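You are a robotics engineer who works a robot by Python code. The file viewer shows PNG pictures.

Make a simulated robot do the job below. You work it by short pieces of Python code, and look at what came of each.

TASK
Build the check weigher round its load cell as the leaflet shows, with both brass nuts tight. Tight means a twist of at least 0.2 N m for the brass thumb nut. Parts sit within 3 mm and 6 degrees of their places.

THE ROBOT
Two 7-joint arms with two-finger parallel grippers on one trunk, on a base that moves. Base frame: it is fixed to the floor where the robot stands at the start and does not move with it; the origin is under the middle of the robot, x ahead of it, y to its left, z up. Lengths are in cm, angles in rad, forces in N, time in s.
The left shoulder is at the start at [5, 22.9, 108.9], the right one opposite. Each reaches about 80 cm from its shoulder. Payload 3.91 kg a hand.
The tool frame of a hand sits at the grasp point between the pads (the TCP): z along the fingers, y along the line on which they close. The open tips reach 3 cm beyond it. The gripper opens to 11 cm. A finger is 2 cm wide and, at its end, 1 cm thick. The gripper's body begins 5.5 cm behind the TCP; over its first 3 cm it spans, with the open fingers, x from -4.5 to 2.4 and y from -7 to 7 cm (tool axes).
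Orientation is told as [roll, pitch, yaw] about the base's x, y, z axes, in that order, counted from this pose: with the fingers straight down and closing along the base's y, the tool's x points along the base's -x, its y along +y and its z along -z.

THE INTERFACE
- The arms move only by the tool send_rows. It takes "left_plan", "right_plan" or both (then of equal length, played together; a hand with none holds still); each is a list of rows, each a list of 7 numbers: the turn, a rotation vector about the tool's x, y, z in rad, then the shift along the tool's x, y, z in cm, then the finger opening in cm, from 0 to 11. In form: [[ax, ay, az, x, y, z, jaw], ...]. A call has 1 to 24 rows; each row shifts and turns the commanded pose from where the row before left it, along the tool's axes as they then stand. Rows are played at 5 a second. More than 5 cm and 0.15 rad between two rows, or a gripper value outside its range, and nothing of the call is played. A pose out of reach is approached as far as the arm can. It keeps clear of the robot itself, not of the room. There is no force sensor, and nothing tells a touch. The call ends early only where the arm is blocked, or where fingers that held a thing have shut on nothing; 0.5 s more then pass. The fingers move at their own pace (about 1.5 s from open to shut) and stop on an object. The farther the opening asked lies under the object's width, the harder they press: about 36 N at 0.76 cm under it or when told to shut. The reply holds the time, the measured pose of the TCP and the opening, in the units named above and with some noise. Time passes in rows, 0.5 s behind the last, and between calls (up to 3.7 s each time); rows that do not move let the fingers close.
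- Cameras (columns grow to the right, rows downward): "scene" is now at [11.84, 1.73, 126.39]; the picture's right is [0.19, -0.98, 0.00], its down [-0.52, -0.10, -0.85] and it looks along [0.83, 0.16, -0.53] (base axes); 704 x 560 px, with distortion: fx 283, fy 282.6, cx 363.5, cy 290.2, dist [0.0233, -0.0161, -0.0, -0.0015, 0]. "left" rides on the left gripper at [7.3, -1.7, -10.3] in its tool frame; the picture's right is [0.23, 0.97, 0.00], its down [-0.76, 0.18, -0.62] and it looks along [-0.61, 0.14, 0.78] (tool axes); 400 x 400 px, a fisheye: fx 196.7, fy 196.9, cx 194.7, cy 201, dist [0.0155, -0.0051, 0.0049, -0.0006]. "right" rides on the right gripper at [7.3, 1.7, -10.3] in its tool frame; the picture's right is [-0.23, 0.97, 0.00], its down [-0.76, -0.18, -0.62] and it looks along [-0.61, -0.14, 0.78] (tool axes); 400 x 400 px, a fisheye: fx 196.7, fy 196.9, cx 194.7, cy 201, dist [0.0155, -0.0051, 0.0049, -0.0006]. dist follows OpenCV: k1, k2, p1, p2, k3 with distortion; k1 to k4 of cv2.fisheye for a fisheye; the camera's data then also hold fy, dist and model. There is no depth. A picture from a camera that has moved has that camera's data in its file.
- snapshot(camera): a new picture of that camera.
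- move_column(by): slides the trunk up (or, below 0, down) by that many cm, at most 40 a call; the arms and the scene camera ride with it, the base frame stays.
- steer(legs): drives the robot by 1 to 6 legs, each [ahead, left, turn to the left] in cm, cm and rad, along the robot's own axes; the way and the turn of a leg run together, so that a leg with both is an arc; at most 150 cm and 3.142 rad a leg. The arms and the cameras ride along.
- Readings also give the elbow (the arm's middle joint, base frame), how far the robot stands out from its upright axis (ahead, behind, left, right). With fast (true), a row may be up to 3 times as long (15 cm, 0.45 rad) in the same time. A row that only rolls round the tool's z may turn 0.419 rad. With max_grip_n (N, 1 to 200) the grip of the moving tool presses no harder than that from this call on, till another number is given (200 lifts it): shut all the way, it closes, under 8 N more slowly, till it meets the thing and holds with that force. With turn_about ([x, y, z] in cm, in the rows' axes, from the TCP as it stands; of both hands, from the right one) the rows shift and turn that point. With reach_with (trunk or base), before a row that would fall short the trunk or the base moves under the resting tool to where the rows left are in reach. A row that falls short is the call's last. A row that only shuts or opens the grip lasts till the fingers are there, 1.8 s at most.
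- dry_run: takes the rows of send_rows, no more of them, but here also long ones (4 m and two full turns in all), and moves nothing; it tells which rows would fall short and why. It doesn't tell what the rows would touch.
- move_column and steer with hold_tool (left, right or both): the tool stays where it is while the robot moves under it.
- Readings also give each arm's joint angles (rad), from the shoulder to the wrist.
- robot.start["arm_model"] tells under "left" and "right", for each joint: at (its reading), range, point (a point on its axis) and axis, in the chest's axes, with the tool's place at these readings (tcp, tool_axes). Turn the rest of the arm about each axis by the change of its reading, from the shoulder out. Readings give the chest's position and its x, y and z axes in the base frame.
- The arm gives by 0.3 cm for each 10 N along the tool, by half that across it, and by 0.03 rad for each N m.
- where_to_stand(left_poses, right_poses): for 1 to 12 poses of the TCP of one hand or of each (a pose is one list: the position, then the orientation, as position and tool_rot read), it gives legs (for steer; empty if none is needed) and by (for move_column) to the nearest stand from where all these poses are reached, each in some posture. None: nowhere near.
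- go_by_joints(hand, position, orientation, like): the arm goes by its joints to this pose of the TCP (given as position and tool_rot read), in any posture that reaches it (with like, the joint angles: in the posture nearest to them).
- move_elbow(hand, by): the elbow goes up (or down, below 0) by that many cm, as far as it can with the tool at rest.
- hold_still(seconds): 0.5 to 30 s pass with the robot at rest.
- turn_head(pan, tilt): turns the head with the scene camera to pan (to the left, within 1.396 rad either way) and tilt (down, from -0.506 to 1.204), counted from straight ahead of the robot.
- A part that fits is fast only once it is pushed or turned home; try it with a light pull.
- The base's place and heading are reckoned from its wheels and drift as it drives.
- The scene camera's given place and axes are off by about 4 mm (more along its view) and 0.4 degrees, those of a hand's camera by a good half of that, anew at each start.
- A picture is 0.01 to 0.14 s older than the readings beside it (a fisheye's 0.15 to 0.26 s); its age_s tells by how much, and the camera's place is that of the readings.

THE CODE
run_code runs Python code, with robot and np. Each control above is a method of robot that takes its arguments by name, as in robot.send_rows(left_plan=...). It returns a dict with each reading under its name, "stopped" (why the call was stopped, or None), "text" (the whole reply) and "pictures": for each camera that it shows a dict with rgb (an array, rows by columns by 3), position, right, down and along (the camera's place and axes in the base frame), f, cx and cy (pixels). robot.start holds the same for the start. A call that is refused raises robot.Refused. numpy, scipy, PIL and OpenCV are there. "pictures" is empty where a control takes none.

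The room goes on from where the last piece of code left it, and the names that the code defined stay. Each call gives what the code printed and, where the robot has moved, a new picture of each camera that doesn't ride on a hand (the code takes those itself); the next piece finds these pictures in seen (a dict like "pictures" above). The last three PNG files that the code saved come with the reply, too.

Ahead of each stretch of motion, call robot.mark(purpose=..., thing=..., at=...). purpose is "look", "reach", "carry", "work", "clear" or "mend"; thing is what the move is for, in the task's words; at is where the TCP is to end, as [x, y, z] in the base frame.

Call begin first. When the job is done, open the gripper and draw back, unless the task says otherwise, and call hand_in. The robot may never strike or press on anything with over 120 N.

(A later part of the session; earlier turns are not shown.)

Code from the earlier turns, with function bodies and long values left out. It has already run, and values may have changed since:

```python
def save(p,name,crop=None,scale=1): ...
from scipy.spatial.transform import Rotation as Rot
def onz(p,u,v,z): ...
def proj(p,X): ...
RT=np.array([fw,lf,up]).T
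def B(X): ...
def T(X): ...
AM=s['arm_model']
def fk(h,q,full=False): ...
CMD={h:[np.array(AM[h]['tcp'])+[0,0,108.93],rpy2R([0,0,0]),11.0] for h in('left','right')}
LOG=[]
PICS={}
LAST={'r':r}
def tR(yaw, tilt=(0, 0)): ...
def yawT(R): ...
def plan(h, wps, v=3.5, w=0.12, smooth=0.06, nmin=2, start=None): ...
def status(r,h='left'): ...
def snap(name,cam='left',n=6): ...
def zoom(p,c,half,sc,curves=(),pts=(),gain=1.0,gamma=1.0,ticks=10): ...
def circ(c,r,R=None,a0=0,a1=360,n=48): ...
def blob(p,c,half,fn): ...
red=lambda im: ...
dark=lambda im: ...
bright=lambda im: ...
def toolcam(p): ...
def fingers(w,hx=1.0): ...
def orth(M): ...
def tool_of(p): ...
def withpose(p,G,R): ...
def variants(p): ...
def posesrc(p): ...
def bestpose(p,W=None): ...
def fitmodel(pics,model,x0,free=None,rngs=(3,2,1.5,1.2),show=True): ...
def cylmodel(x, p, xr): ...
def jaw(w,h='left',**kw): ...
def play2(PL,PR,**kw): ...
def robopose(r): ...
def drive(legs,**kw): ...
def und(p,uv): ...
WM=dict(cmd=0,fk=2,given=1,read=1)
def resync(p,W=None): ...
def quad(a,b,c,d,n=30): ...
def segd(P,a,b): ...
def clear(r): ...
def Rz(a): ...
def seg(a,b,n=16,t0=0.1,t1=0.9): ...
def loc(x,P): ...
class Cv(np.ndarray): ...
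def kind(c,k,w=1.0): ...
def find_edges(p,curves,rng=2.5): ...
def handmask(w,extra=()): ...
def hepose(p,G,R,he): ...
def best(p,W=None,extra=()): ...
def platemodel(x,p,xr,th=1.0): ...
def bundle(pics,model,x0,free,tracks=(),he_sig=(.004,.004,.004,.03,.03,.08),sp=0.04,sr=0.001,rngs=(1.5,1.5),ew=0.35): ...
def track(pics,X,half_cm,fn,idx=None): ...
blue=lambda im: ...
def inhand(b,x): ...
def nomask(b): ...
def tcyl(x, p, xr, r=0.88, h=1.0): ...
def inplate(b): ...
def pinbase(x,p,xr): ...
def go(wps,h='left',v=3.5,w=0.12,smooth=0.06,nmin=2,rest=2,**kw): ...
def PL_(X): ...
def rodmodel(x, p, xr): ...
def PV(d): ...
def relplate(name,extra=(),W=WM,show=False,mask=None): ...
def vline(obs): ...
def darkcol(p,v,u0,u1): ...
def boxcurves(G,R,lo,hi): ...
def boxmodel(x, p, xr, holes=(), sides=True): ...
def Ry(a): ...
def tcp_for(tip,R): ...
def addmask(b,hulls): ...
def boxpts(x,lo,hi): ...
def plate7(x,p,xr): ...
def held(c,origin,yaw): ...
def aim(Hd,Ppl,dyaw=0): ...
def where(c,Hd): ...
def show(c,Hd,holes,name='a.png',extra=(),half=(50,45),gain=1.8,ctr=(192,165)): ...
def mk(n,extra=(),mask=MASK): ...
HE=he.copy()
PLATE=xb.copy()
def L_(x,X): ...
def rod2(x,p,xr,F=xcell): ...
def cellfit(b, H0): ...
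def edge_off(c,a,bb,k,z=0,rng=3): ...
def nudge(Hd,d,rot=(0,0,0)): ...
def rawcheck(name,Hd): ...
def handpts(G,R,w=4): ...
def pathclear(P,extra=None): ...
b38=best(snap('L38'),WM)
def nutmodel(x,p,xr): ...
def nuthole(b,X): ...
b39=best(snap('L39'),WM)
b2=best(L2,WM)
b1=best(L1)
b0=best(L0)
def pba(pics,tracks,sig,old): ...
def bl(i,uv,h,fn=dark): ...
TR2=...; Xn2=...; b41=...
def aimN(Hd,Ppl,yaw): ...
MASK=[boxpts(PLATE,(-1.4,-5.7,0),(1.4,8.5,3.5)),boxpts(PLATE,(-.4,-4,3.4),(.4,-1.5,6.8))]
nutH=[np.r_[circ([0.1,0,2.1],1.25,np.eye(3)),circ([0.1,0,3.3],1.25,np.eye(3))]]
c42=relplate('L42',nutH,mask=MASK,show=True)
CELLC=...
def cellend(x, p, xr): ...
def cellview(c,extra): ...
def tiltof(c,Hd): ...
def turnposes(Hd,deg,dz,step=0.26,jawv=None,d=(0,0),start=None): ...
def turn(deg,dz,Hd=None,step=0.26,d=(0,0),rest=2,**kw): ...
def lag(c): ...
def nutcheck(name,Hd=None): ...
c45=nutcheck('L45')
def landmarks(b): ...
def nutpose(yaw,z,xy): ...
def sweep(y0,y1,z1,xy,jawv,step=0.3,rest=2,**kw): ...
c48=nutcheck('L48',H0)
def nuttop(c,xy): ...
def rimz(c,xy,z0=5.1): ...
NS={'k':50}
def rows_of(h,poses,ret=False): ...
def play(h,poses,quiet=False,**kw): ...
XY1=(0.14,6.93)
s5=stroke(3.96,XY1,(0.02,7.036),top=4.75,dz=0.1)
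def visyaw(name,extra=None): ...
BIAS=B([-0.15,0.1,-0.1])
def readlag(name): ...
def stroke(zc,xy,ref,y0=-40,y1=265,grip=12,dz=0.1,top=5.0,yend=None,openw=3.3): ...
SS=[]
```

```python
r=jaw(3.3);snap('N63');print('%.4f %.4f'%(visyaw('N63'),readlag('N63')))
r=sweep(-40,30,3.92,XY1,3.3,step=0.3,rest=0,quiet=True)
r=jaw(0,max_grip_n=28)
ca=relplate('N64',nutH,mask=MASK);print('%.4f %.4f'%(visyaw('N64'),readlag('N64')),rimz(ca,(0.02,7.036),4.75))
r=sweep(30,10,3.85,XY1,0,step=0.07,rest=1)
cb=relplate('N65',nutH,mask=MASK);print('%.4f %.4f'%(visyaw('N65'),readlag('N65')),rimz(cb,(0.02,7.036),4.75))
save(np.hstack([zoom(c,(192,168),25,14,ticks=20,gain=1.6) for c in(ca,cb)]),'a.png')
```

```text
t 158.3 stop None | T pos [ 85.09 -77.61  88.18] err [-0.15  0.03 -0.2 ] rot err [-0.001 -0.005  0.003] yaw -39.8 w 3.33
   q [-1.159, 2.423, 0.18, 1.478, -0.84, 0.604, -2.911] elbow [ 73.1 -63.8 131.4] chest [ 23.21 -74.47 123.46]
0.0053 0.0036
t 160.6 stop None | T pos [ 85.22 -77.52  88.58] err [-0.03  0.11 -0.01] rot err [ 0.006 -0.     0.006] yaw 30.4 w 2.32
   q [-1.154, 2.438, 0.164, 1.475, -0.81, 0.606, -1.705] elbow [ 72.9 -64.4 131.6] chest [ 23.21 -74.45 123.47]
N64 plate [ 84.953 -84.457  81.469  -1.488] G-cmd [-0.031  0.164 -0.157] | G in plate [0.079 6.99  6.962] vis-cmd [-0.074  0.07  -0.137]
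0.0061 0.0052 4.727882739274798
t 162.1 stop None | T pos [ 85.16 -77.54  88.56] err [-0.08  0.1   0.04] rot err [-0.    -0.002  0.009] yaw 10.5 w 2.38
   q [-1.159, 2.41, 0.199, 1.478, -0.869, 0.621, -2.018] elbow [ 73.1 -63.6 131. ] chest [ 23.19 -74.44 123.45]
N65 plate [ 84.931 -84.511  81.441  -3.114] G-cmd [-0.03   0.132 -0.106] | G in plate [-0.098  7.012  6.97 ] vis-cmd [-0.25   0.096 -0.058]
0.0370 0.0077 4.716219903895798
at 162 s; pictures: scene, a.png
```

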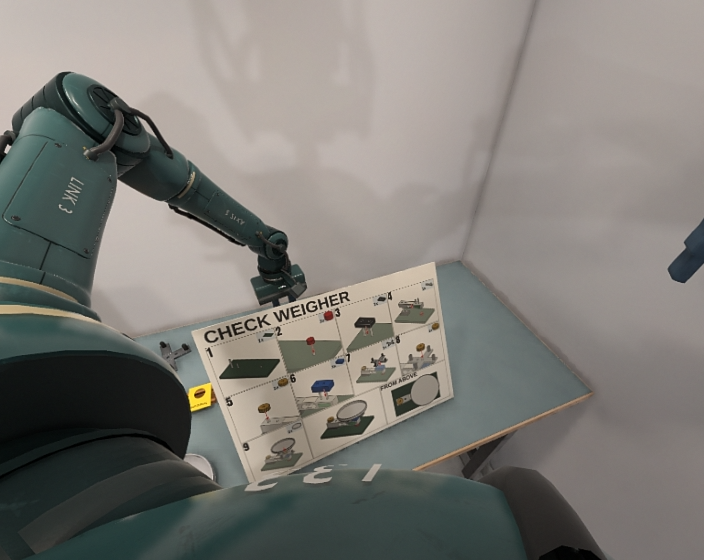

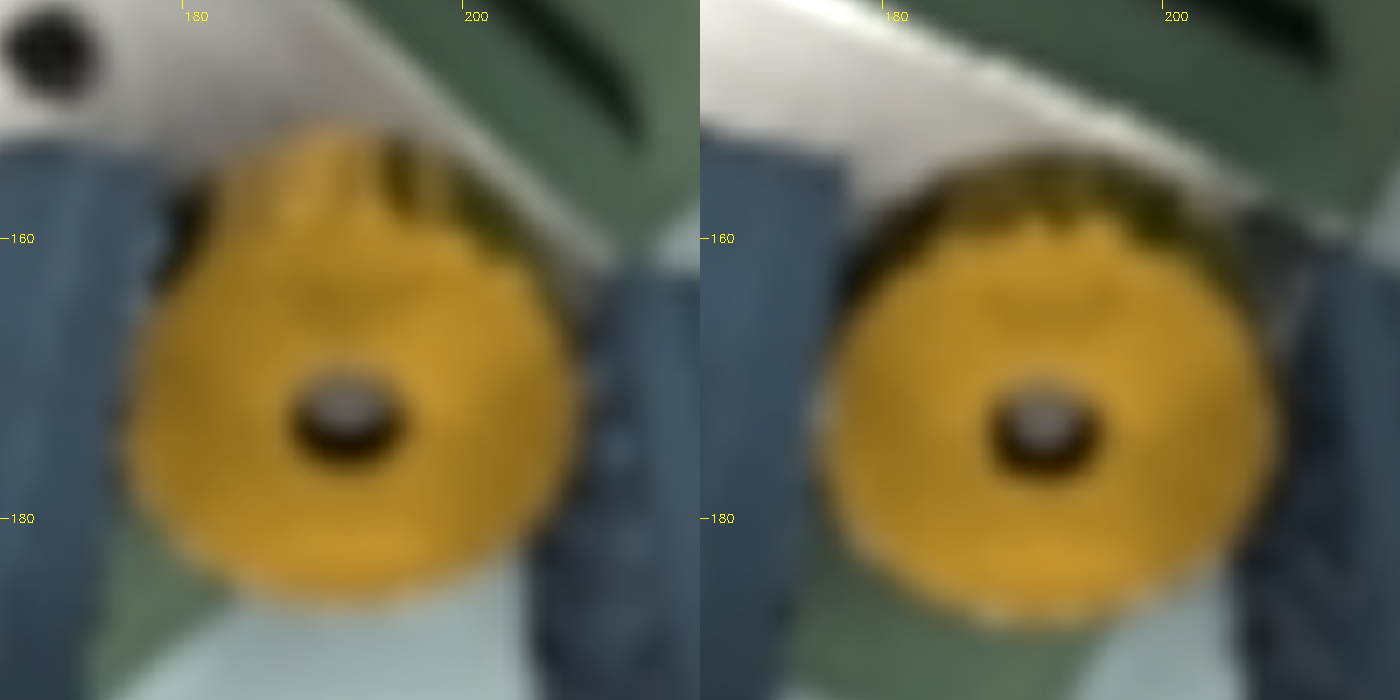

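```python
def findplate(b,yaws=(0,-3,-6,-10,-15,-22),piv=(0,7,0)):
    res=[]
    for dy in yaws:
        x=PLATE.copy();x[3]+=dy;x[:3]=T(loc(PLATE,piv))-Rz(x[3])@np.array(piv,float)
        x=fitmodel([b],platemodel,x,free=[0,1,3],rngs=(6,4,2),show=False);x=fitmodel([b],platemodel,x,free=range(4),rngs=(1.5,1.5),show=False)
        e,n,w=find_edges(b,platemodel(x,b,x),1.0);res.append((w.sum(),x))
    return max(res,key=lambda a:a[0])
g,Rn=nutpose(10,3.35,XY1)
r=play('left',plan('left',[(g,Rn,0)],v=0.4),max_grip_n=32,quiet=True)
r=sweep(10,-15,3.3,XY1,0,step=0.07,rest=0)
b=best(snap('N66'),WM,nutH);addmask(b,MASK);print(findplate(b),'lag %.4f'%readlag('N66'))
save(b,'b.png',scale=2.5)
save(np.hstack([zoom(c,(192,168),25,14,ticks=20,gain=1.6) for c in(cb,b)]),'a.png')
```

```text
t 165.3 stop None | T pos [ 85.01 -77.47  88.28] err [-0.23  0.16  0.31] rot err [ 0.001 -0.004  0.01 ] yaw -14.4 w 2.29
   q [-1.148, 2.531, 0.052, 1.473, -0.595, 0.536, -2.621] elbow [ 72.5 -66.8 131.9] chest [ 23.06 -74.51 123.45]
(np.float64(69.0), array([ 84.961, -84.486,  81.487,  -1.628,  11.   ,  19.   ])) lag 0.0091
at 165 s; pictures: scene, b.png, a.png
```

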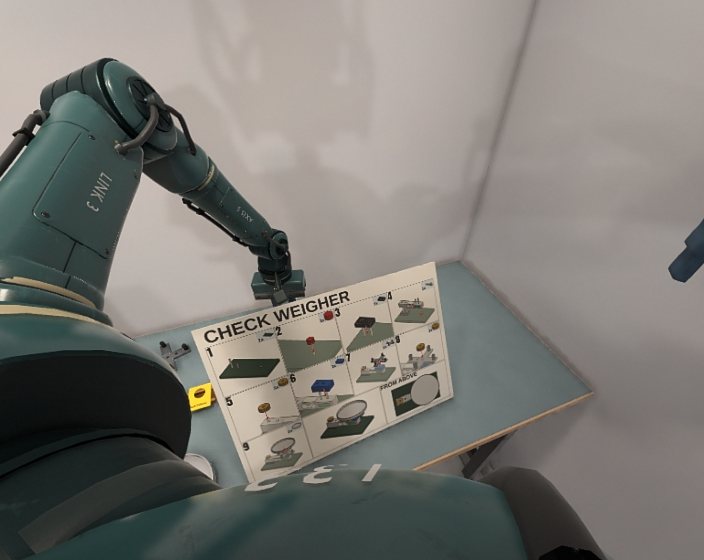

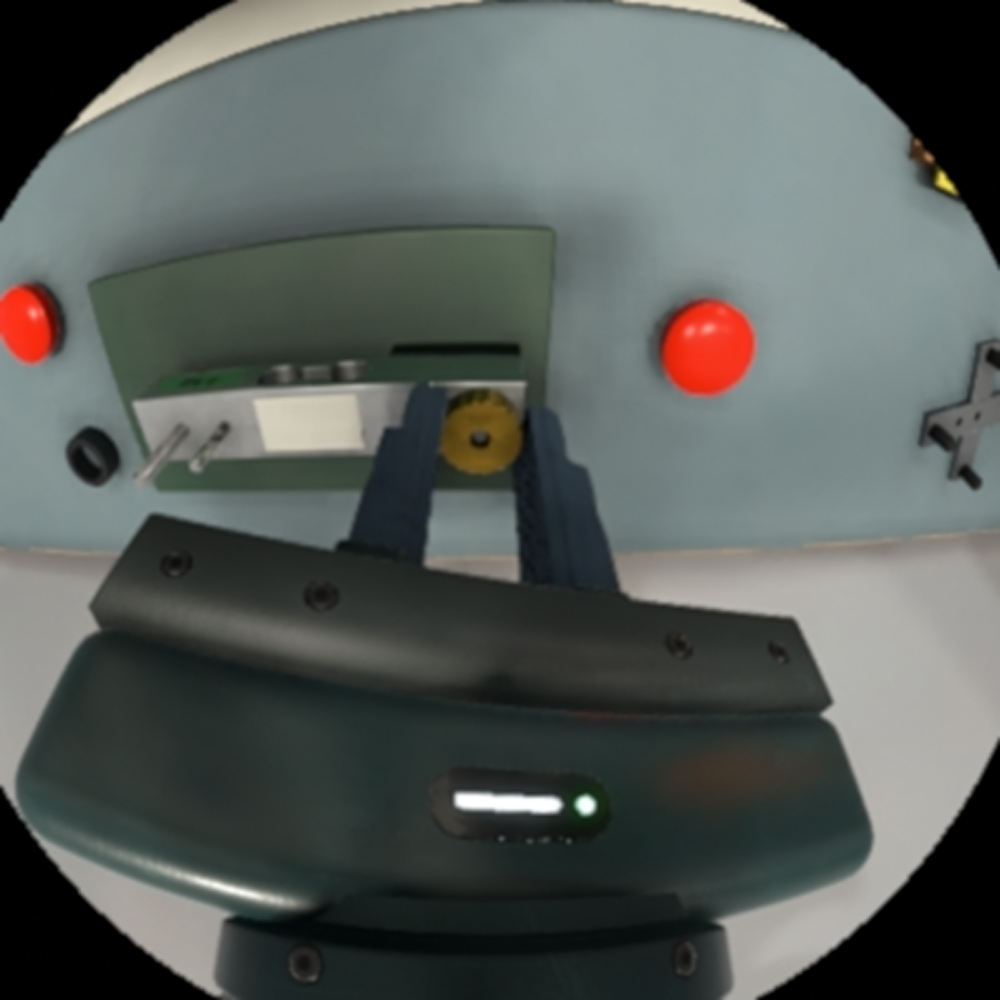

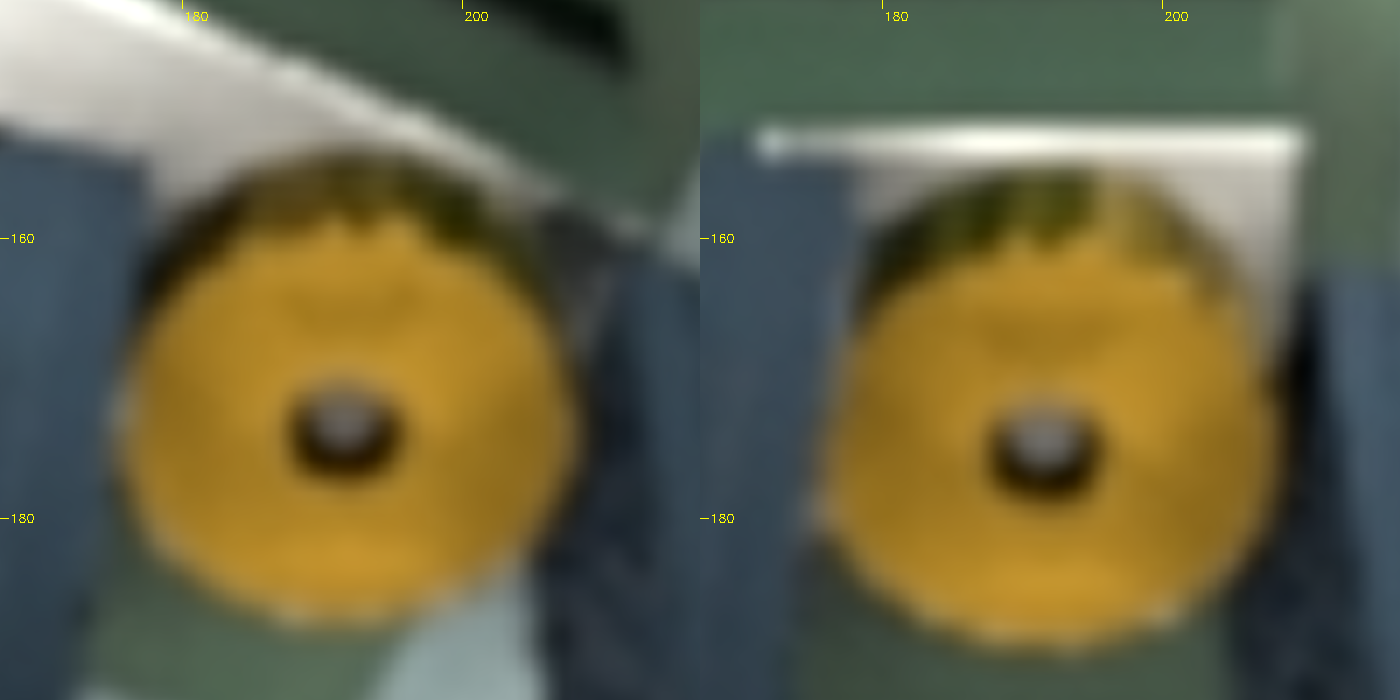

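```python
r=sweep(-15,-36,3.72,XY1,0,step=0.08,rest=0,max_grip_n=40)
b=best(snap('N67'),WM,nutH);addmask(b,MASK);print(findplate(b,(0,-3)),'lag %.4f %.4f'%(readlag('N67'),visyaw('N67')))
r=jaw(3.6)
b2_=best(snap('N68'),WM,nutH);addmask(b2_,MASK);print(findplate(b2_,(0,-3)),'lag %.4f %.4f'%(readlag('N68'),visyaw('N68')))
c68=inplate(b2_);c63=inplate((lambda q:(addmask(q,MASK),q)[1])(best(PICS['N63'],WM,nutH)))
print(rimz(c63,(0.02,7.036),4.7),rimz(c68,(0.02,7.036),4.7))
def nutbottom(c,xy,z): 
    cen=loc(PLATE,[xy[0],xy[1],z]);d=T(c['position']-cen);a=np.degrees(np.arctan2(d[1],d[0]));return [circ(cen,1.2,a0=a-70,a1=a+70)]
save(np.hstack([zoom(c,(192,166),25,14,ticks=20,gain=1.6) for c in(c63,c68)]),'a.png')
c66=inplate((lambda q:(addmask(q,MASK),q)[1])(best(PICS['N66'],WM,nutH)))
V=[cellview(c,nutH) for c in(c66,c68,c45,c48,c42,ca)]
xe=fitmodel(V,cellend,[0,7,3.45,0,1.3],rngs=(2,1.5,1.2))
save(zoom(c66,(140,165),(95,50),7,cellend(xe,c66,xe)+CELLC+nutbottom(c66,xe[:2],xe[2]),ticks=20,gain=1.2),'b.png')
```

```text
t 167.4 stop None | T pos [ 85.03 -77.49  88.28] err [-0.22  0.15 -0.11] rot err [-0.    -0.005  0.007] yaw -35.6 w 2.39
   q [-1.157, 2.44, 0.159, 1.48, -0.812, 0.59, -2.852] elbow [ 73.  -64.5 131.5] chest [ 23.15 -74.64 123.59]
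(np.float64(36.0), array([ 84.965, -84.687,  81.403,  -1.413,  11.   ,  19.   ])) lag 0.0061 0.0059
t 168.7 stop None | T pos [ 85.02 -77.47  88.32] err [-0.23  0.17 -0.07] rot err [ 0.    -0.004 -0.003] yaw -36.2 w 3.56
   q [-1.159, 2.438, 0.162, 1.478, -0.815, 0.593, -2.862] elbow [ 73.2 -64.2 131.6] chest [ 23.09 -74.63 123.6 ]
(np.float64(41.0), array([ 84.944, -84.646,  81.322,  -1.402,  11.   ,  19.   ])) lag -0.0038 -0.0043
4.74006719621149 4.776330441093158
fit [ 0.061  6.96   3.46  -0.118  1.319] rms 0.25
at 169 s; pictures: scene, a.png, b.png
```

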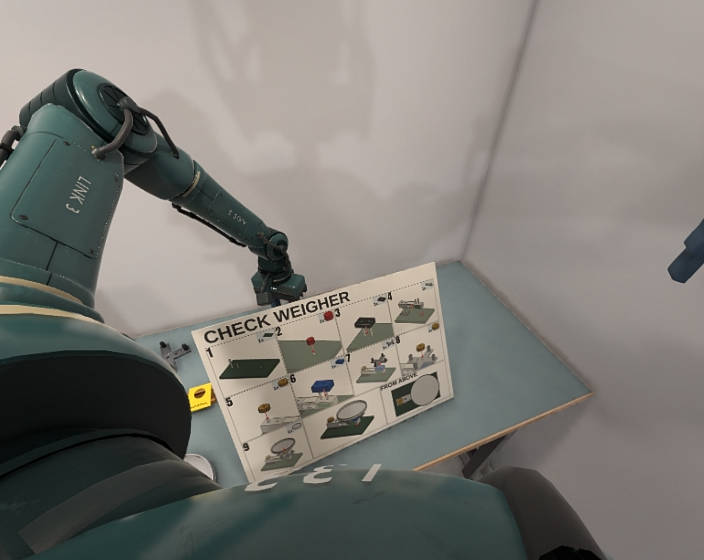

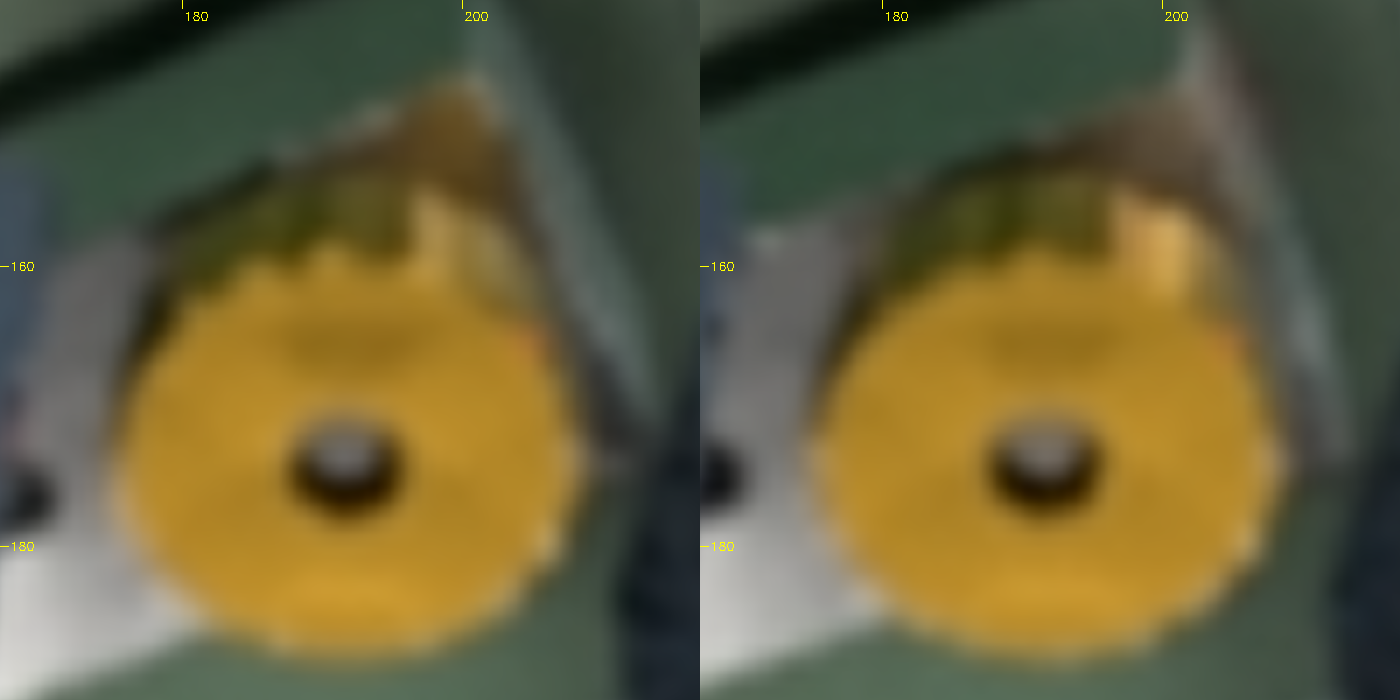

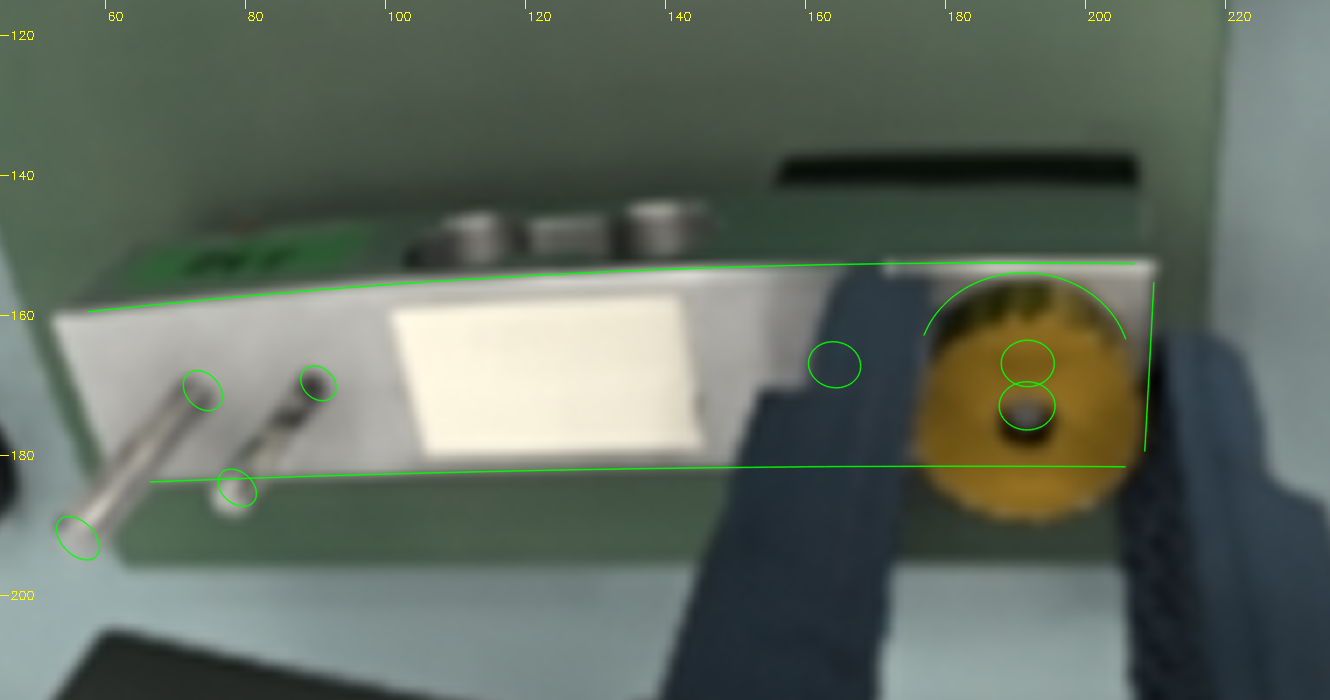

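```python
RNG=np.array(AM['left']['range'])
def simik(q,poses,r=None,Wt=None,k0=0.0,qr=None):
    r=r or LAST['r'];Rc=orth(np.array(r['chest axes']).T);ch=np.array(r['chest position']);q=np.array(q,float);out=[];Wt=np.ones(7) if Wt is None else np.array(Wt)
    for g,R,_ in poses:
        for it in range(12):
            t,Rt,pts,ax=fk('left',q,True);e=np.r_[(Rc.T@(g-ch)-t)/30,Rot.from_matrix(Rc.T@R@orth(Rt).T).as_rotvec()]
            J=np.r_[np.cross(ax,t-pts).T/30,ax.T];w=Wt.copy()
            for k in range(3):
                Jp=(w[:,None]*J.T)@np.linalg.inv((J*w)@J.T+1e-4*np.eye(6));dq=Jp@e*0.5
                if k0: dq+=(np.eye(7)-Jp@J)@(k0*(qr-q)*(w>0))
                bad=((q+dq<RNG[:,0])|(q+dq>RNG[:,1]))&(w>0)
                if not bad.any(): break
                w[bad]=0
            q=np.clip(q+dq,RNG[:,0],RNG[:,1])
        out.append(np.r_[q,np.linalg.norm(e)*30,T(Rc@pts[3]+ch)])
    return np.array(out)
st=[B([58.8,-22.7,83.4]),tR(180),0]
Pold=plan('left',[(st[0]+[0,0,8],None,None),(B([60,-35,95]),tR(180),None),(B([70,-51,96]),tR(195),None),(B([81,-63,96]),tR(230),None),(B([85,-77.6,92.7]),tR(265),None)],v=2,start=st)
print(simik([1.248,2.316,-2.494,1.51,-0.974,0.485,-0.49],Pold)[::6].round(2))
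Rb=tR(110.9)@Ry(-15);gb=tcp_for(B([63.1,-5.85,80.75]),Rb);c0=CMD['left'][0]
Pout=plan('left',[(c0+[0,0,4],tR(-20),4),(B([81,-63,96]),tR(60),5),(B([70,-50,95]),tR(125),6),(B([62,-33,94]),tR(120)@Ry(-7),6.4),(gb+[0,0,9]+B([0,-4,0]),Rb,6.4),(gb+[0,0,4.5],Rb,6.4)],v=5.5,w=0.26,smooth=0.04)
pathclear(Pout);Q=simik(LAST['r']['left_joint angles'],Pout);print(Q[::2].round(2))
print(robot.dry_run(left_plan=rows_of('left',(Pout[1::2]+[(gb,Rb,6.4)])[-24:]))['text'])
```

```text
[[  1.26   2.32  -2.49   1.5   -0.97   0.51  -0.5    0.    45.99 -31.6  128.33]
 [  1.09   2.39  -2.33   1.62  -0.96   0.54  -0.48   0.    45.   -32.4  132.28]
 [  0.78   2.44  -2.11   1.94  -1.     0.45  -0.26   0.    46.41 -35.35 138.91]
 [  0.36   2.37  -1.75   2.19  -1.04   0.27   0.2    0.    54.05 -40.51 142.92]
 [ -0.07   2.34  -1.21   2.23  -0.97   0.23   0.67   0.    61.22 -47.26 143.83]
 [ -0.39   2.38  -0.74   2.08  -0.74   0.33   1.11   0.    65.59 -53.19 142.88]
 [ -0.7    2.48  -0.39   1.84  -0.48   0.43   1.51   0.    68.85 -60.44 140.66]
 [ -0.93   2.57  -0.14   1.63  -0.45   0.52   2.     0.    70.5  -65.81 137.48]]
rows 26 clear {'leaf': np.float64(6.6), 'call': np.float64(4.2)} max x 90.8 max step [0.01 0.03 0.24 4.91 2.99 1.84]
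[[ -1.14   2.44   0.15   1.48  -0.8    0.61  -2.83   0.    72.84 -64.27 131.79]
 [ -1.04   2.45   0.08   1.54  -0.75   0.61  -2.66   0.    72.17 -63.93 133.98]
 [ -0.91   2.46  -0.07   1.65  -0.66   0.56  -2.38   0.    71.04 -62.88 136.83]
 [ -0.77   2.48  -0.28   1.77  -0.53   0.47  -2.08   0.    69.66 -61.41 139.44]
 [ -0.66   2.49  -0.48   1.88  -0.38   0.4   -1.83   0.    68.25 -59.95 141.48]
 [ -0.56   2.48  -0.69   2.02  -0.22   0.29  -1.63   0.    66.99 -58.21 142.87]
 [ -0.45   2.44  -0.92   2.15  -0.06   0.18  -1.48   0.    65.77 -55.03 143.43]
 [ -0.27   2.36  -1.23   2.19  -0.03   0.13  -1.49   0.    63.84 -50.23 143.25]
 [ -0.05   2.28  -1.6    2.1   -0.14   0.16  -1.68   0.    61.23 -45.33 142.25]
 [  0.18   2.2   -1.9    1.86  -0.2    0.27  -1.85   0.    59.   -41.23 140.02]
 [  0.44   2.09  -2.17   1.48  -0.21   0.43  -2.03   0.    57.8  -37.78 135.84]
 [  0.79   1.97  -2.52   1.11  -0.14   0.57  -2.18   0.    57.43 -35.47 130.18]
 [  1.5    2.19  -2.48   0.83  -1.08   0.85  -1.87   0.    49.57 -31.81 123.2 ]]
every row is in reach
at 169 s; pictures: scene
```

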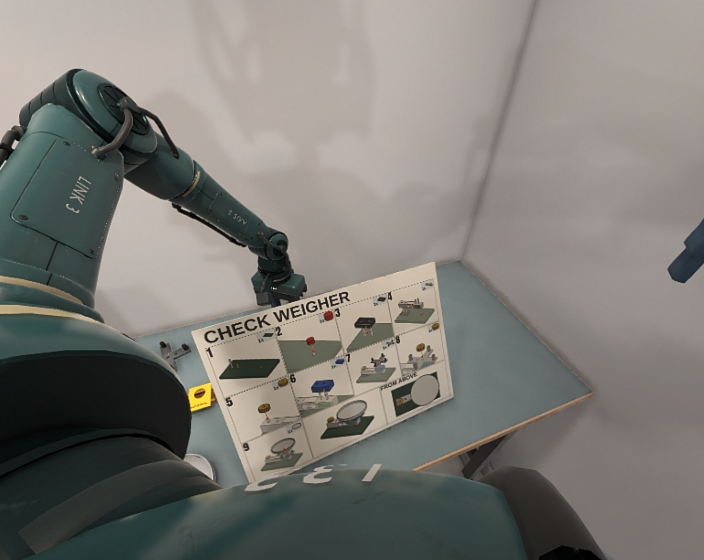

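```python
robot.mark(purpose='reach',thing='blue spacer',at=list(gb))
P=plan('left',[(c0+[0,0,4.5],tR(-32),4),(B([81,-63,96]),tR(60),5),(B([70,-50,95]),tR(120),6),(B([61,-33,94]),tR(118)@Ry(-7),6.4),(gb+[0,0,9]+B([-1,-4,0]),Rb,6.4),(gb+[0,0,5.5],Rb,6.4)],v=6.2,w=0.28,smooth=0.035)
pathclear(P)
r=play('left',P,fast=True);clear(r)
r=robot.hold_still(seconds=0.5);status(r)
b70=best(snap('L70'),WM)
xbl=fitmodel([b70],boxmodel,[63.1,-5.87,81.73,110.9,2.7,4.5,1.6],free=[0,1,3],rngs=(4,3,2));xbl=fitmodel([b70],boxmodel,xbl,free=[0,1,3,4,5,6])
save(b70,'a.png',scale=2.5);save(zoom(b70,proj(b70,B(xbl[:3]))[0],(45,35),12,boxmodel(xbl,b70,xbl),gain=1.4),'b.png')
```

```text
rows 24 clear {'leaf': np.float64(6.6), 'call': np.float64(4.7)} max x 90.7 max step [0.01 0.04 0.26 5.58 3.49 1.8 ]
t 174.0 stop None | T pos [63.09 -6.45 89.01] err [-0.29  0.12 -0.13] rot err [-0.    -0.001  0.001] yaw 111.0 w 6.33
   q [1.463, 2.154, -2.552, 0.796, -0.932, 0.827, -1.934] elbow [ 50.3 -31.9 123.1] chest [ 23.09 -74.63 123.56]
   axis distance {'leaf': (np.float64(28.6), np.float64(39.8)), 'call': (np.float64(37.6), np.float64(17.4))}
t 174.5 stop None | T pos [63.11 -6.47 89.01] err [-0.27  0.11 -0.13] rot err [ 0.    -0.003  0.   ] yaw 111.0 w 6.33
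   q [1.461, 2.154, -2.552, 0.799, -0.93, 0.824, -1.932] elbow [ 50.8 -31.5 123.6] chest [ 23.09 -74.63 123.56]
fit [ 63.334  -5.948  81.73  111.425   2.7     4.5     1.6  ] rms 0.47
fit [ 63.165  -5.953  81.73  111.377   2.836   4.817   1.612] rms 0.12
at 174 s; pictures: scene, a.png, b.png
```

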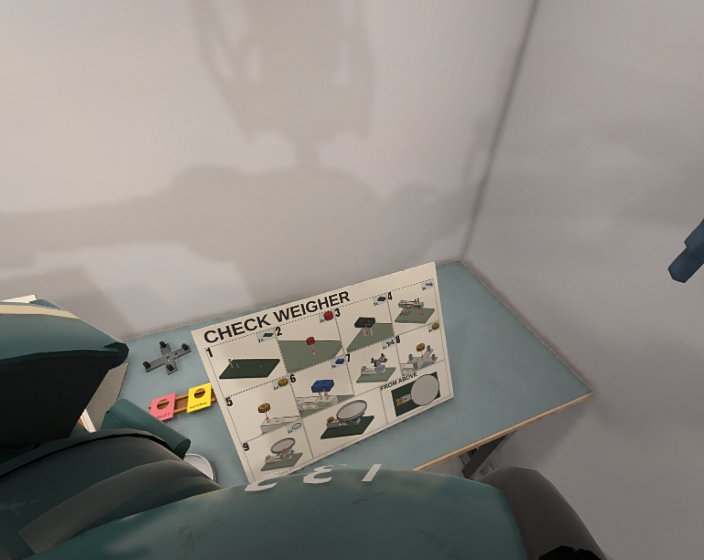

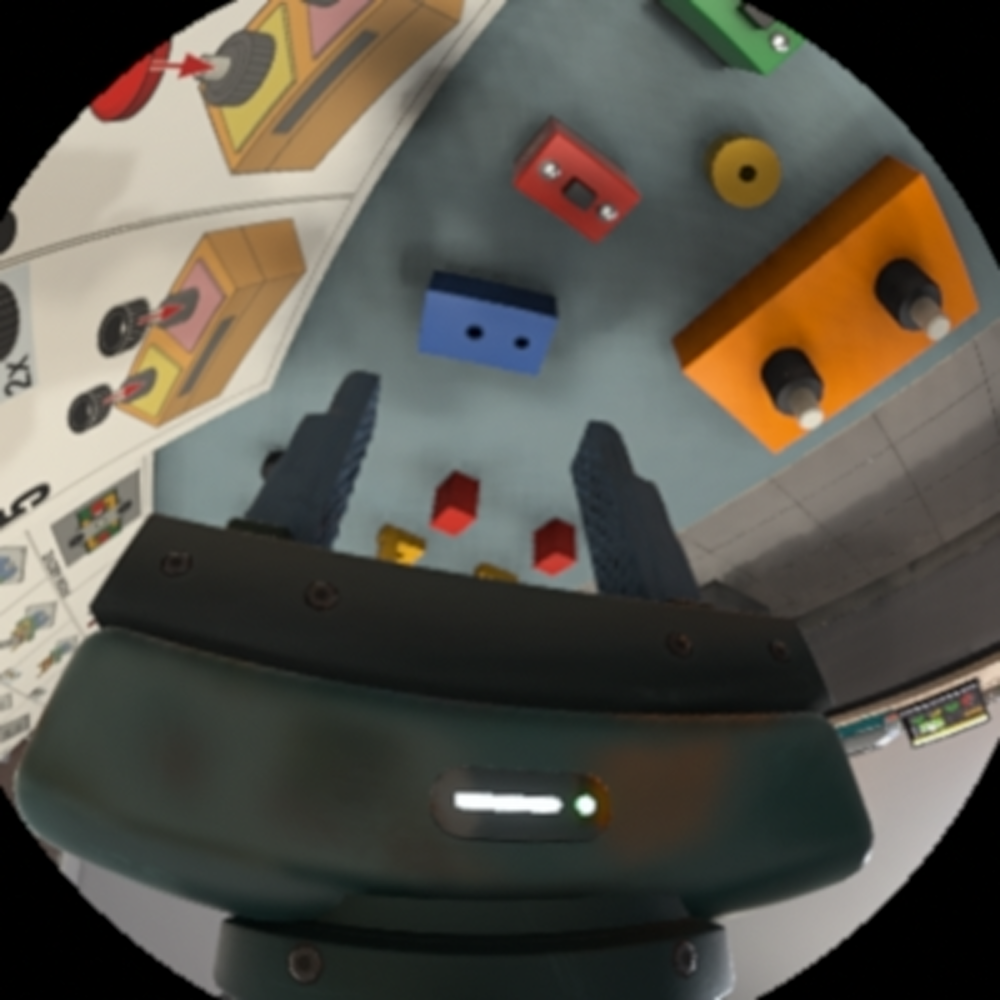

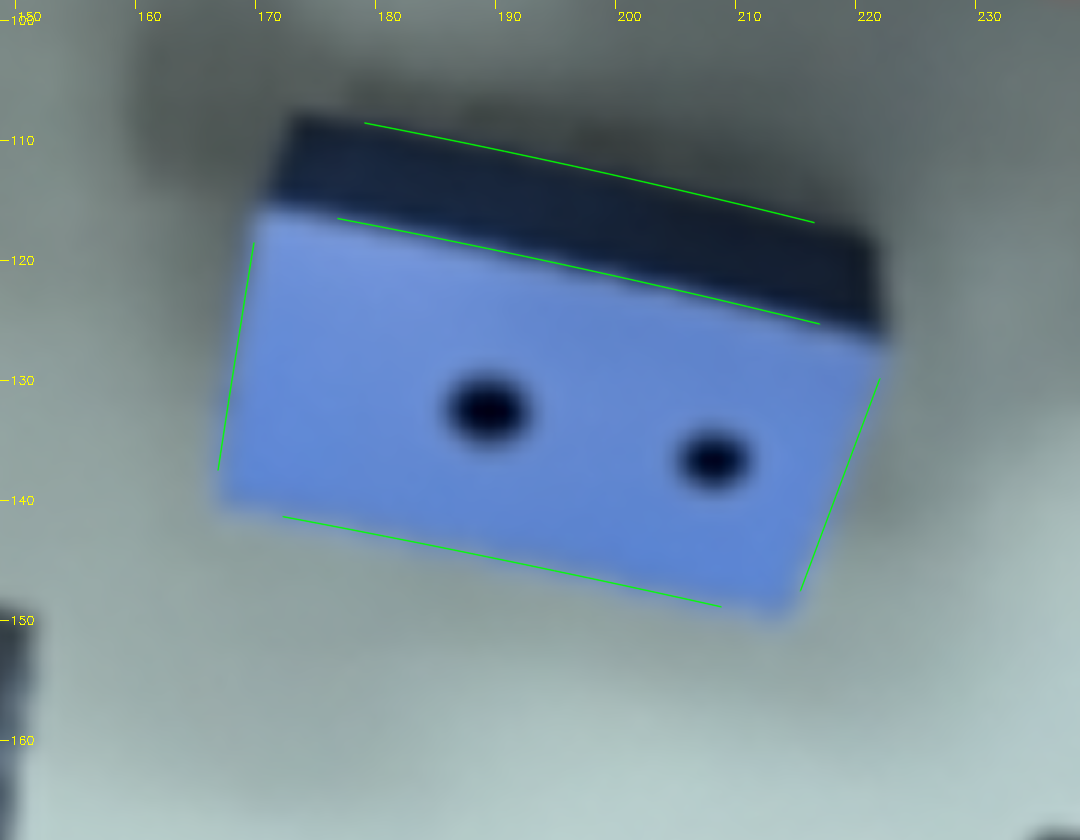

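```python
bias=b70['G']-CMD['left'][0];print(T(bias));CMD['left'][0]=CMD['left'][0]+B([-0.18,0.1,-0.12]);bias-=B([-0.18,0.1,-0.12]);BIAS=np.zeros(3)
Rb=tR(111.3)@Ry(-15);gb=tcp_for(B([xbl[0],xbl[1],80.75]),Rb)-bias
r=go([(gb+[0,0,1.7],Rb,6.6)],v=1.6,rest=1)
b71=best(snap('L71'),WM);x71=fitmodel([b71],boxmodel,xbl,free=[0,1,3],rngs=(5,3,2,1.5))
if np.abs(x71[:2]-xbl[:2]).max()<0.25 and abs(x71[3]-xbl[3])<2:
    r=go([(gb,Rb,6.2)],v=1.0)
    b72=best(snap('L72'),WM);x72=fitmodel([b72],boxmodel,xbl,free=[0,1,3],rngs=(5,3,2,1.5));print('tip',T(b72['G']+b72['R']@[0,0,3]))
    save(zoom(b72,(192,175),(50,38),11,boxmodel(x72,b72,x72),gain=1.4),'a.png')
    if np.abs(x72[:2]-xbl[:2]).max()<0.25:
        r=jaw(0,max_grip_n=28)
        b73=best(snap('L73'),WM);x73=fitmodel([b73],boxmodel,x72,free=[1,3],rngs=(3,2,1.5))
        save(zoom(b73,(192,175),(50,38),11,boxmodel(x73,b73,x73),gain=1.4),'b.png')
else: save(b71,'a.png',scale=2.5)
```

```text
[-0.236  0.074 -0.117]
t 175.7 stop None | T pos [63.42 -6.78 85.38] err [-0.09 -0.12  0.03] rot err [ 0.    -0.006 -0.002] yaw 111.2 w 6.64
   q [1.731, 2.183, -2.58, 0.675, -1.162, 0.876, -1.904] elbow [ 49.8 -32.3 119.3] chest [ 23.08 -74.63 123.56]
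fit [ 63.125  -5.873  81.73  111.269   2.836   4.817   1.612] rms 0.18
t 176.9 stop None | T pos [63.52 -6.64 83.61] err [ 0.02  0.01 -0.04] rot err [ 0.    -0.006 -0.002] yaw 111.2 w 6.35
   q [1.876, 2.201, -2.578, 0.588, -1.281, 0.908, -1.925] elbow [ 50.  -32.6 116.6] chest [ 23.09 -74.63 123.56]
fit [ 63.129  -5.934  81.73  111.13    2.836   4.817   1.612] rms 0.28
tip [63.173 -5.95  80.72 ]
t 178.0 stop None | T pos [63.52 -6.64 83.62] err [ 0.01  0.02 -0.03] rot err [ 0.    -0.006 -0.002] yaw 111.2 w 4.75
   q [1.874, 2.201, -2.578, 0.59, -1.279, 0.906, -1.925] elbow [ 50.  -32.6 116.6] chest [ 23.09 -74.63 123.56]
fit [ 63.129  -5.954  81.73  111.336   2.836   4.817   1.612] rms 0.19
at 178 s; pictures: scene, a.png, b.png
```

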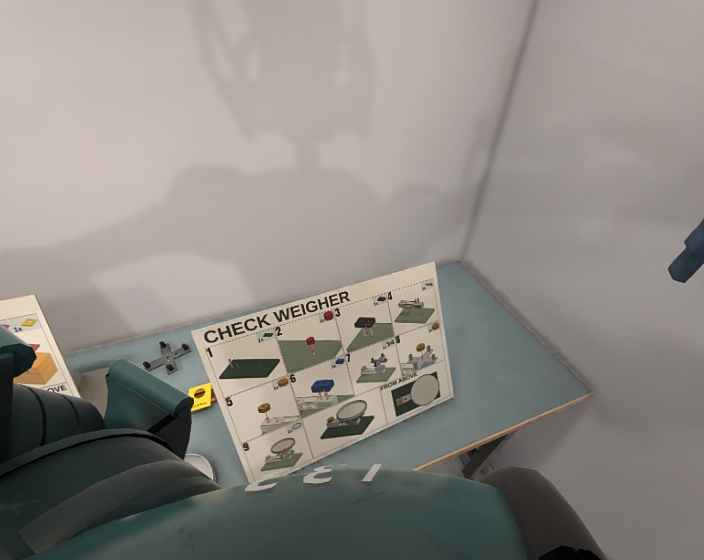

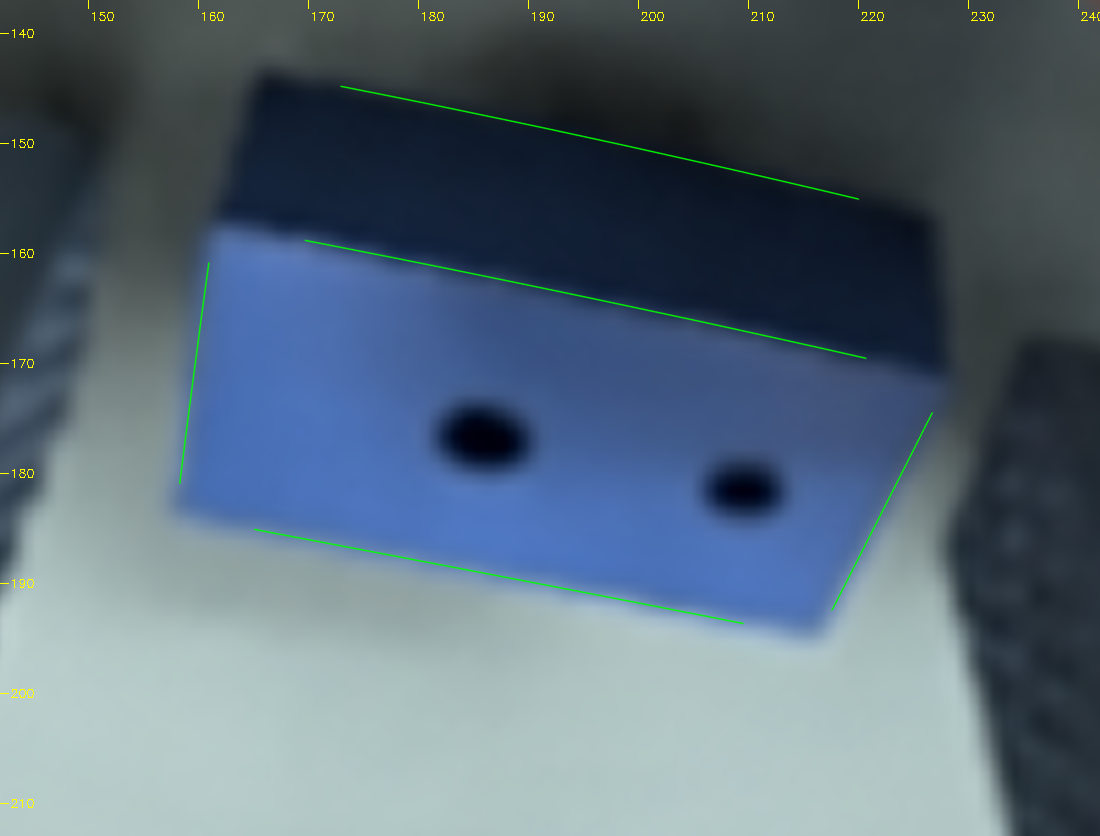

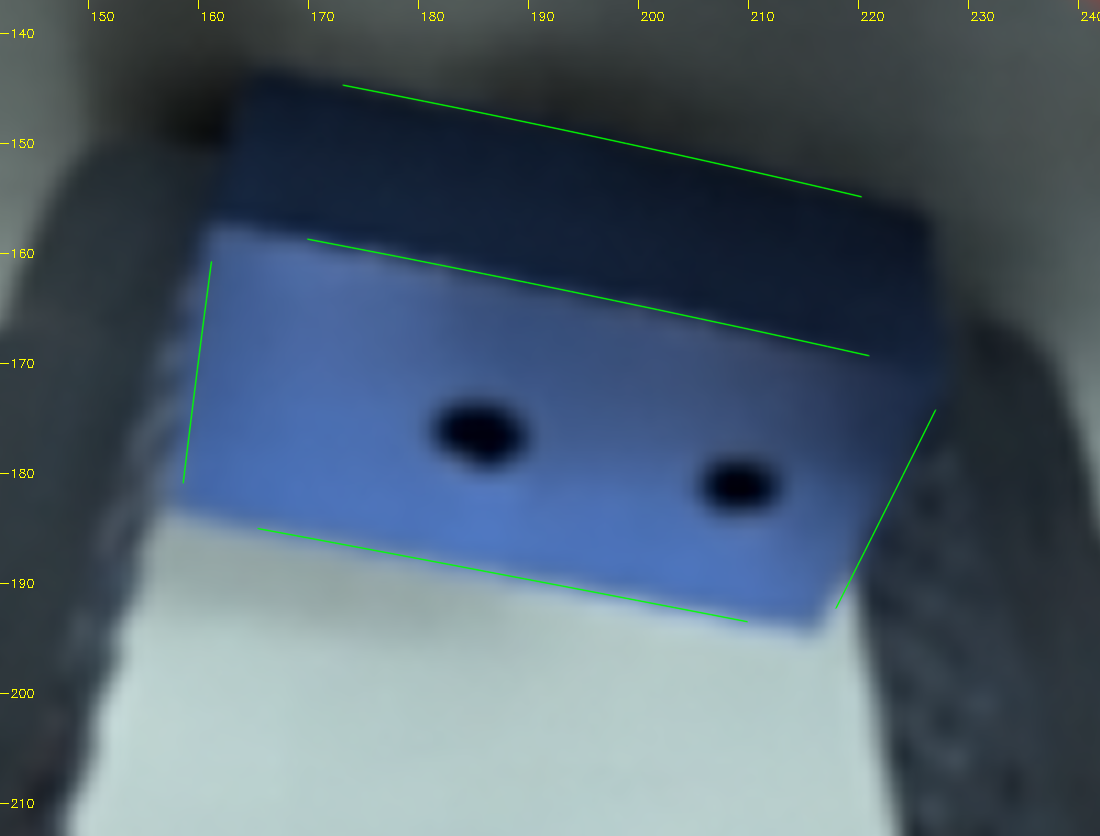

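```python
xx=fitmodel([b72],boxmodel,x72,free=[0,1,3,4,5,6])
hs=[onz(b72,*track([b72],loc(x72,[0,y,0]),.55,dark)[0][1],81.73) for y in(-0.4,1.4)];print([L_(xx,h) for h in hs],np.linalg.norm(hs[0]-hs[1]))
PP=[b0,b1,b2,b38,b39,b41,b70,b72];TR3=[list(t) for t in TR2]
TR3[4]=[t for t in TR3[4] if t[0]!=3]
for i in(6,7):
    for j,hc,fn in((1,.55,dark),(2,.5,dark),(3,.55,dark),(6,.7,blue)):
        t=track([PP[i]],Xn2[j],hc,fn)
        if t and not PP[i]['mask'][int(t[0][1][1]),int(t[0][1][0])]: TR3[j].append((i,t[0][1]))
Cn3,Xn3=pba(PP,TR3,[.05,.25,.07,.12,.05,.05,.05,.05],[1,1,1,0,0,0,0,0])
zt=Xn3[2:4,2].mean()-Cn3[-1]['G'][2]+b72['G'][2];print('top z in L72 frame',zt)
zt=(zt+81.73)/2
hs=[onz(b73,*track([b73],loc(x73,[0,y,0]),.55,dark)[0][1],zt) for y in(-0.4,1.4)];dv_=T(hs[1]-hs[0]);print(np.degrees(np.arctan2(dv_[1],dv_[0]))-90)
mid=(hs[0]+hs[1])/2
HB=held(b73,mid-B(Rz(x73[3])@[0,0.9,1.6]),x73[3]);print(HB)
tg,Rg=aim(HB,[0.04,-3.62,9.3]);print(T(tg))
c0=CMD['left'][0]
def Rt(y): return RT@Rz(y)@HB['R'].T
for name,wps in dict(a=[(c0+[0,0,5]+B([0,-1,0]),None,None),(B([62,-20,93.5]),Rt(105),None),(B([64,-36,94]),Rt(95),None),(B([73,-50,94]),Rt(70),None),(B([83,-64,95]),Rt(35),None),(tg+[0,0,1],Rg,None),(tg,Rg,None)]).items():
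    P=plan('left',wps,v=4.6,w=0.14,smooth=0.03);pathclear(P);Q=simik(LAST['r']['left_joint angles'],P);print(np.c_[Q,T(np.array([p_[0] for p_ in P]))][::2].round(2))
```

```text
fit [ 63.122  -5.922  81.73  111.144   2.848   4.862   1.665] rms 0.16
[array([ 0.003, -0.404,  0.   ]), array([-0.011,  1.422,  0.   ])] 1.8253322593806496
shift [ 0.433  0.435 -0.056] 0.3274832545366626 
 [[ 0.023  0.023 -0.002]
 [-0.142  0.001  0.186]
 [-0.034 -0.045 -0.022]
 [-0.046 -0.104  0.058]
 [-0.018 -0.016  0.004]
 [-0.023 -0.051  0.065]
 [ 0.015  0.026 -0.042]
 [ 0.044  0.068 -0.021]]
 pt [ 58.736 -22.724  81.556] [0.15, 0.08, 0.08, 0.02]
 pt [ 60.308 -16.466  81.51 ] [0.05, 0.15, 0.13, 0.23, 0.35, 0.13]
 pt [61.925 -6.483 81.832] [0.39, 0.09, 0.04, 0.18, 0.06, 0.13, 0.03]
 pt [63.605 -5.84  81.85 ] [0.2, 0.06, 0.09, 0.08, 0.17, 0.06]
 pt [ 60.768 -28.094  80.655] [0.29, 0.25, 0.21]
 pt [ 52.247 -28.07   80.678] [0.12, 0.08]
 pt [ 53.518 -12.695  85.429] [0.06, 0.9, 0.66, 0.08]
top z in L72 frame 81.86215359348579
-247.63154151898584
{'t': array([ 0.199, -0.384,  3.499]), 'R': array([[-0.966,  0.001, -0.257],
       [ 0.002,  1.   , -0.004],
       [ 0.257, -0.004, -0.966]])}
[ 84.172 -87.757  94.22 ]
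rows 28 clear {'leaf': np.float64(4.0), 'call': np.float64(3.9)} max x 87.3 max step [0.03 0.   0.12 4.02 3.93 2.32]
[[  1.83   2.2   -2.56   0.63  -1.26   0.9   -1.91   0.    49.87 -32.47 117.58  63.5   -6.82  84.28]
 [  1.59   2.23  -2.44   0.85  -1.24   0.88  -1.8    0.    48.49 -31.64 121.71  63.42  -7.97  87.22]
 [  1.28   2.31  -2.27   1.23  -1.29   0.8   -1.61   0.    46.43 -31.61 128.02  62.92 -12.43  90.49]
 [  1.01   2.4   -2.12   1.66  -1.44   0.7   -1.33   0.    45.48 -33.07 134.18  62.27 -20.17  93.14]
 [  0.86   2.4   -2.     1.96  -1.66   0.67  -1.02   0.    47.01 -34.46 137.03  63.06 -28.45  93.76]
 [  0.82   2.34  -1.85   2.16  -1.85   0.77  -0.75   0.    49.16 -34.86 137.02  64.77 -36.57  93.98]
 [  0.81   2.19  -1.67   2.22  -1.92   0.91  -0.71   0.    53.31 -35.09 134.74  69.   -43.78  94.  ]
 [  0.82   2.    -1.49   2.19  -1.93   1.07  -0.79   0.    57.96 -36.09 131.31  73.48 -50.62  94.09]
 [  0.84   1.83  -1.36   2.11  -1.93   1.19  -0.97   0.    61.81 -37.85 127.82  77.71 -56.6   94.47]
 [  0.88   1.64  -1.26   1.99  -1.95   1.29  -1.21   0.    65.28 -40.57 124.16  81.74 -62.59  94.88]
 [  0.94   1.42  -1.21   1.9   -2.01   1.39  -1.37   0.    68.56 -44.87 120.34  83.3  -70.24  95.06]
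 [  1.01   1.19  -1.2    1.79  -2.06   1.47  -1.52   0.    71.12 -50.73 117.19  83.72 -78.53  95.13]
 [  1.07   1.03  -1.22   1.67  -2.09   1.48  -1.66   0.    72.25 -55.53 115.68  84.01 -84.51  95.03]
 [  1.09   0.95  -1.23   1.6   -2.1    1.46  -1.74   0.    72.5  -57.85 115.02  84.15 -87.26  94.4 ]]
at 178 s; pictures: none, as the robot has not moved
```

```python
zt=81.86
x73=fitmodel([b73],boxmodel,np.r_[x73[:2]+[0.05,-0.13],zt,x73[3],2.81,4.8,1.63],free=[1,3])
hs=[L_(x73,onz(b73,*track([b73],loc(x73,[0,y,0]),.55,dark)[0][1],zt)) for y in(-0.4,1.4)];print(hs)
HB=held(b73,loc(x73,[0,(hs[0][1]+hs[1][1])/2-0.9,-1.6]),x73[3]);print(HB['t'])
tg,Rg=aim(HB,[0.04,-3.62,9.3])
robot.mark(purpose='carry',thing='blue spacer',at=list(aim(HB,[0.04,-3.62,3.46])[0]))
wps=[(c0+[0,0,5]+B([0,-1,0]),None,None),(B([62,-20,93]),Rt(105),None),(B([64,-36,93.5]),Rt(95),None),(B([73,-50.5,93.5]),Rt(70),None),(B([83,-64,95]),Rt(35),None),(B([84,-72,95.5]),Rt(20),None)]
P=plan('left',wps,v=4.7,w=0.14,smooth=0.03);pathclear(P)
r=play('left',P);clear(r)
P=plan('left',[(tg+[0,0,1],Rg,None),(tg,Rg,None),(tg-[0,0,5.9],Rg,None)]);print(simik(r['left_joint angles'],P)[::3].round(2))
```

```text
fit [ 63.179  -6.068  81.86  111.357   2.81    4.8     1.63 ] rms 0.14
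[array([-0.01, -0.45,  0.  ]), array([-0.041,  1.355,  0.   ])]
[ 0.222 -0.396  3.427]
rows 23 clear {'leaf': np.float64(4.2), 'call': np.float64(3.9)} max x 87.9 max step [0.03 0.   0.12 4.12 3.45 2.3 ]
t 183.0 stop None | T pos [ 84.04 -72.11  95.5 ] err [ 0.04 -0.11  0.  ] rot err [ 0.003 -0.     0.001] yaw 20.0 w 4.75
   q [0.929, 1.367, -1.161, 1.868, -2.019, 1.417, -1.463] elbow [ 69.2 -46.3 119.3] chest [ 23.11 -74.63 123.64]
   axis distance {'leaf': (np.float64(20.0), np.float64(13.2)), 'call': (np.float64(20.4), np.float64(20.3))}
[[  0.94   1.35  -1.16   1.86  -2.02   1.42  -1.48   0.    69.48 -46.62 119.11]
 [  1.02   1.1   -1.17   1.73  -2.09   1.49  -1.63   0.    71.73 -53.26 116.03]
 [  1.03   0.91  -1.22   1.55  -2.15   1.42  -1.75   0.    72.15 -58.54 113.64]]
at 183 s; pictures: scene
```

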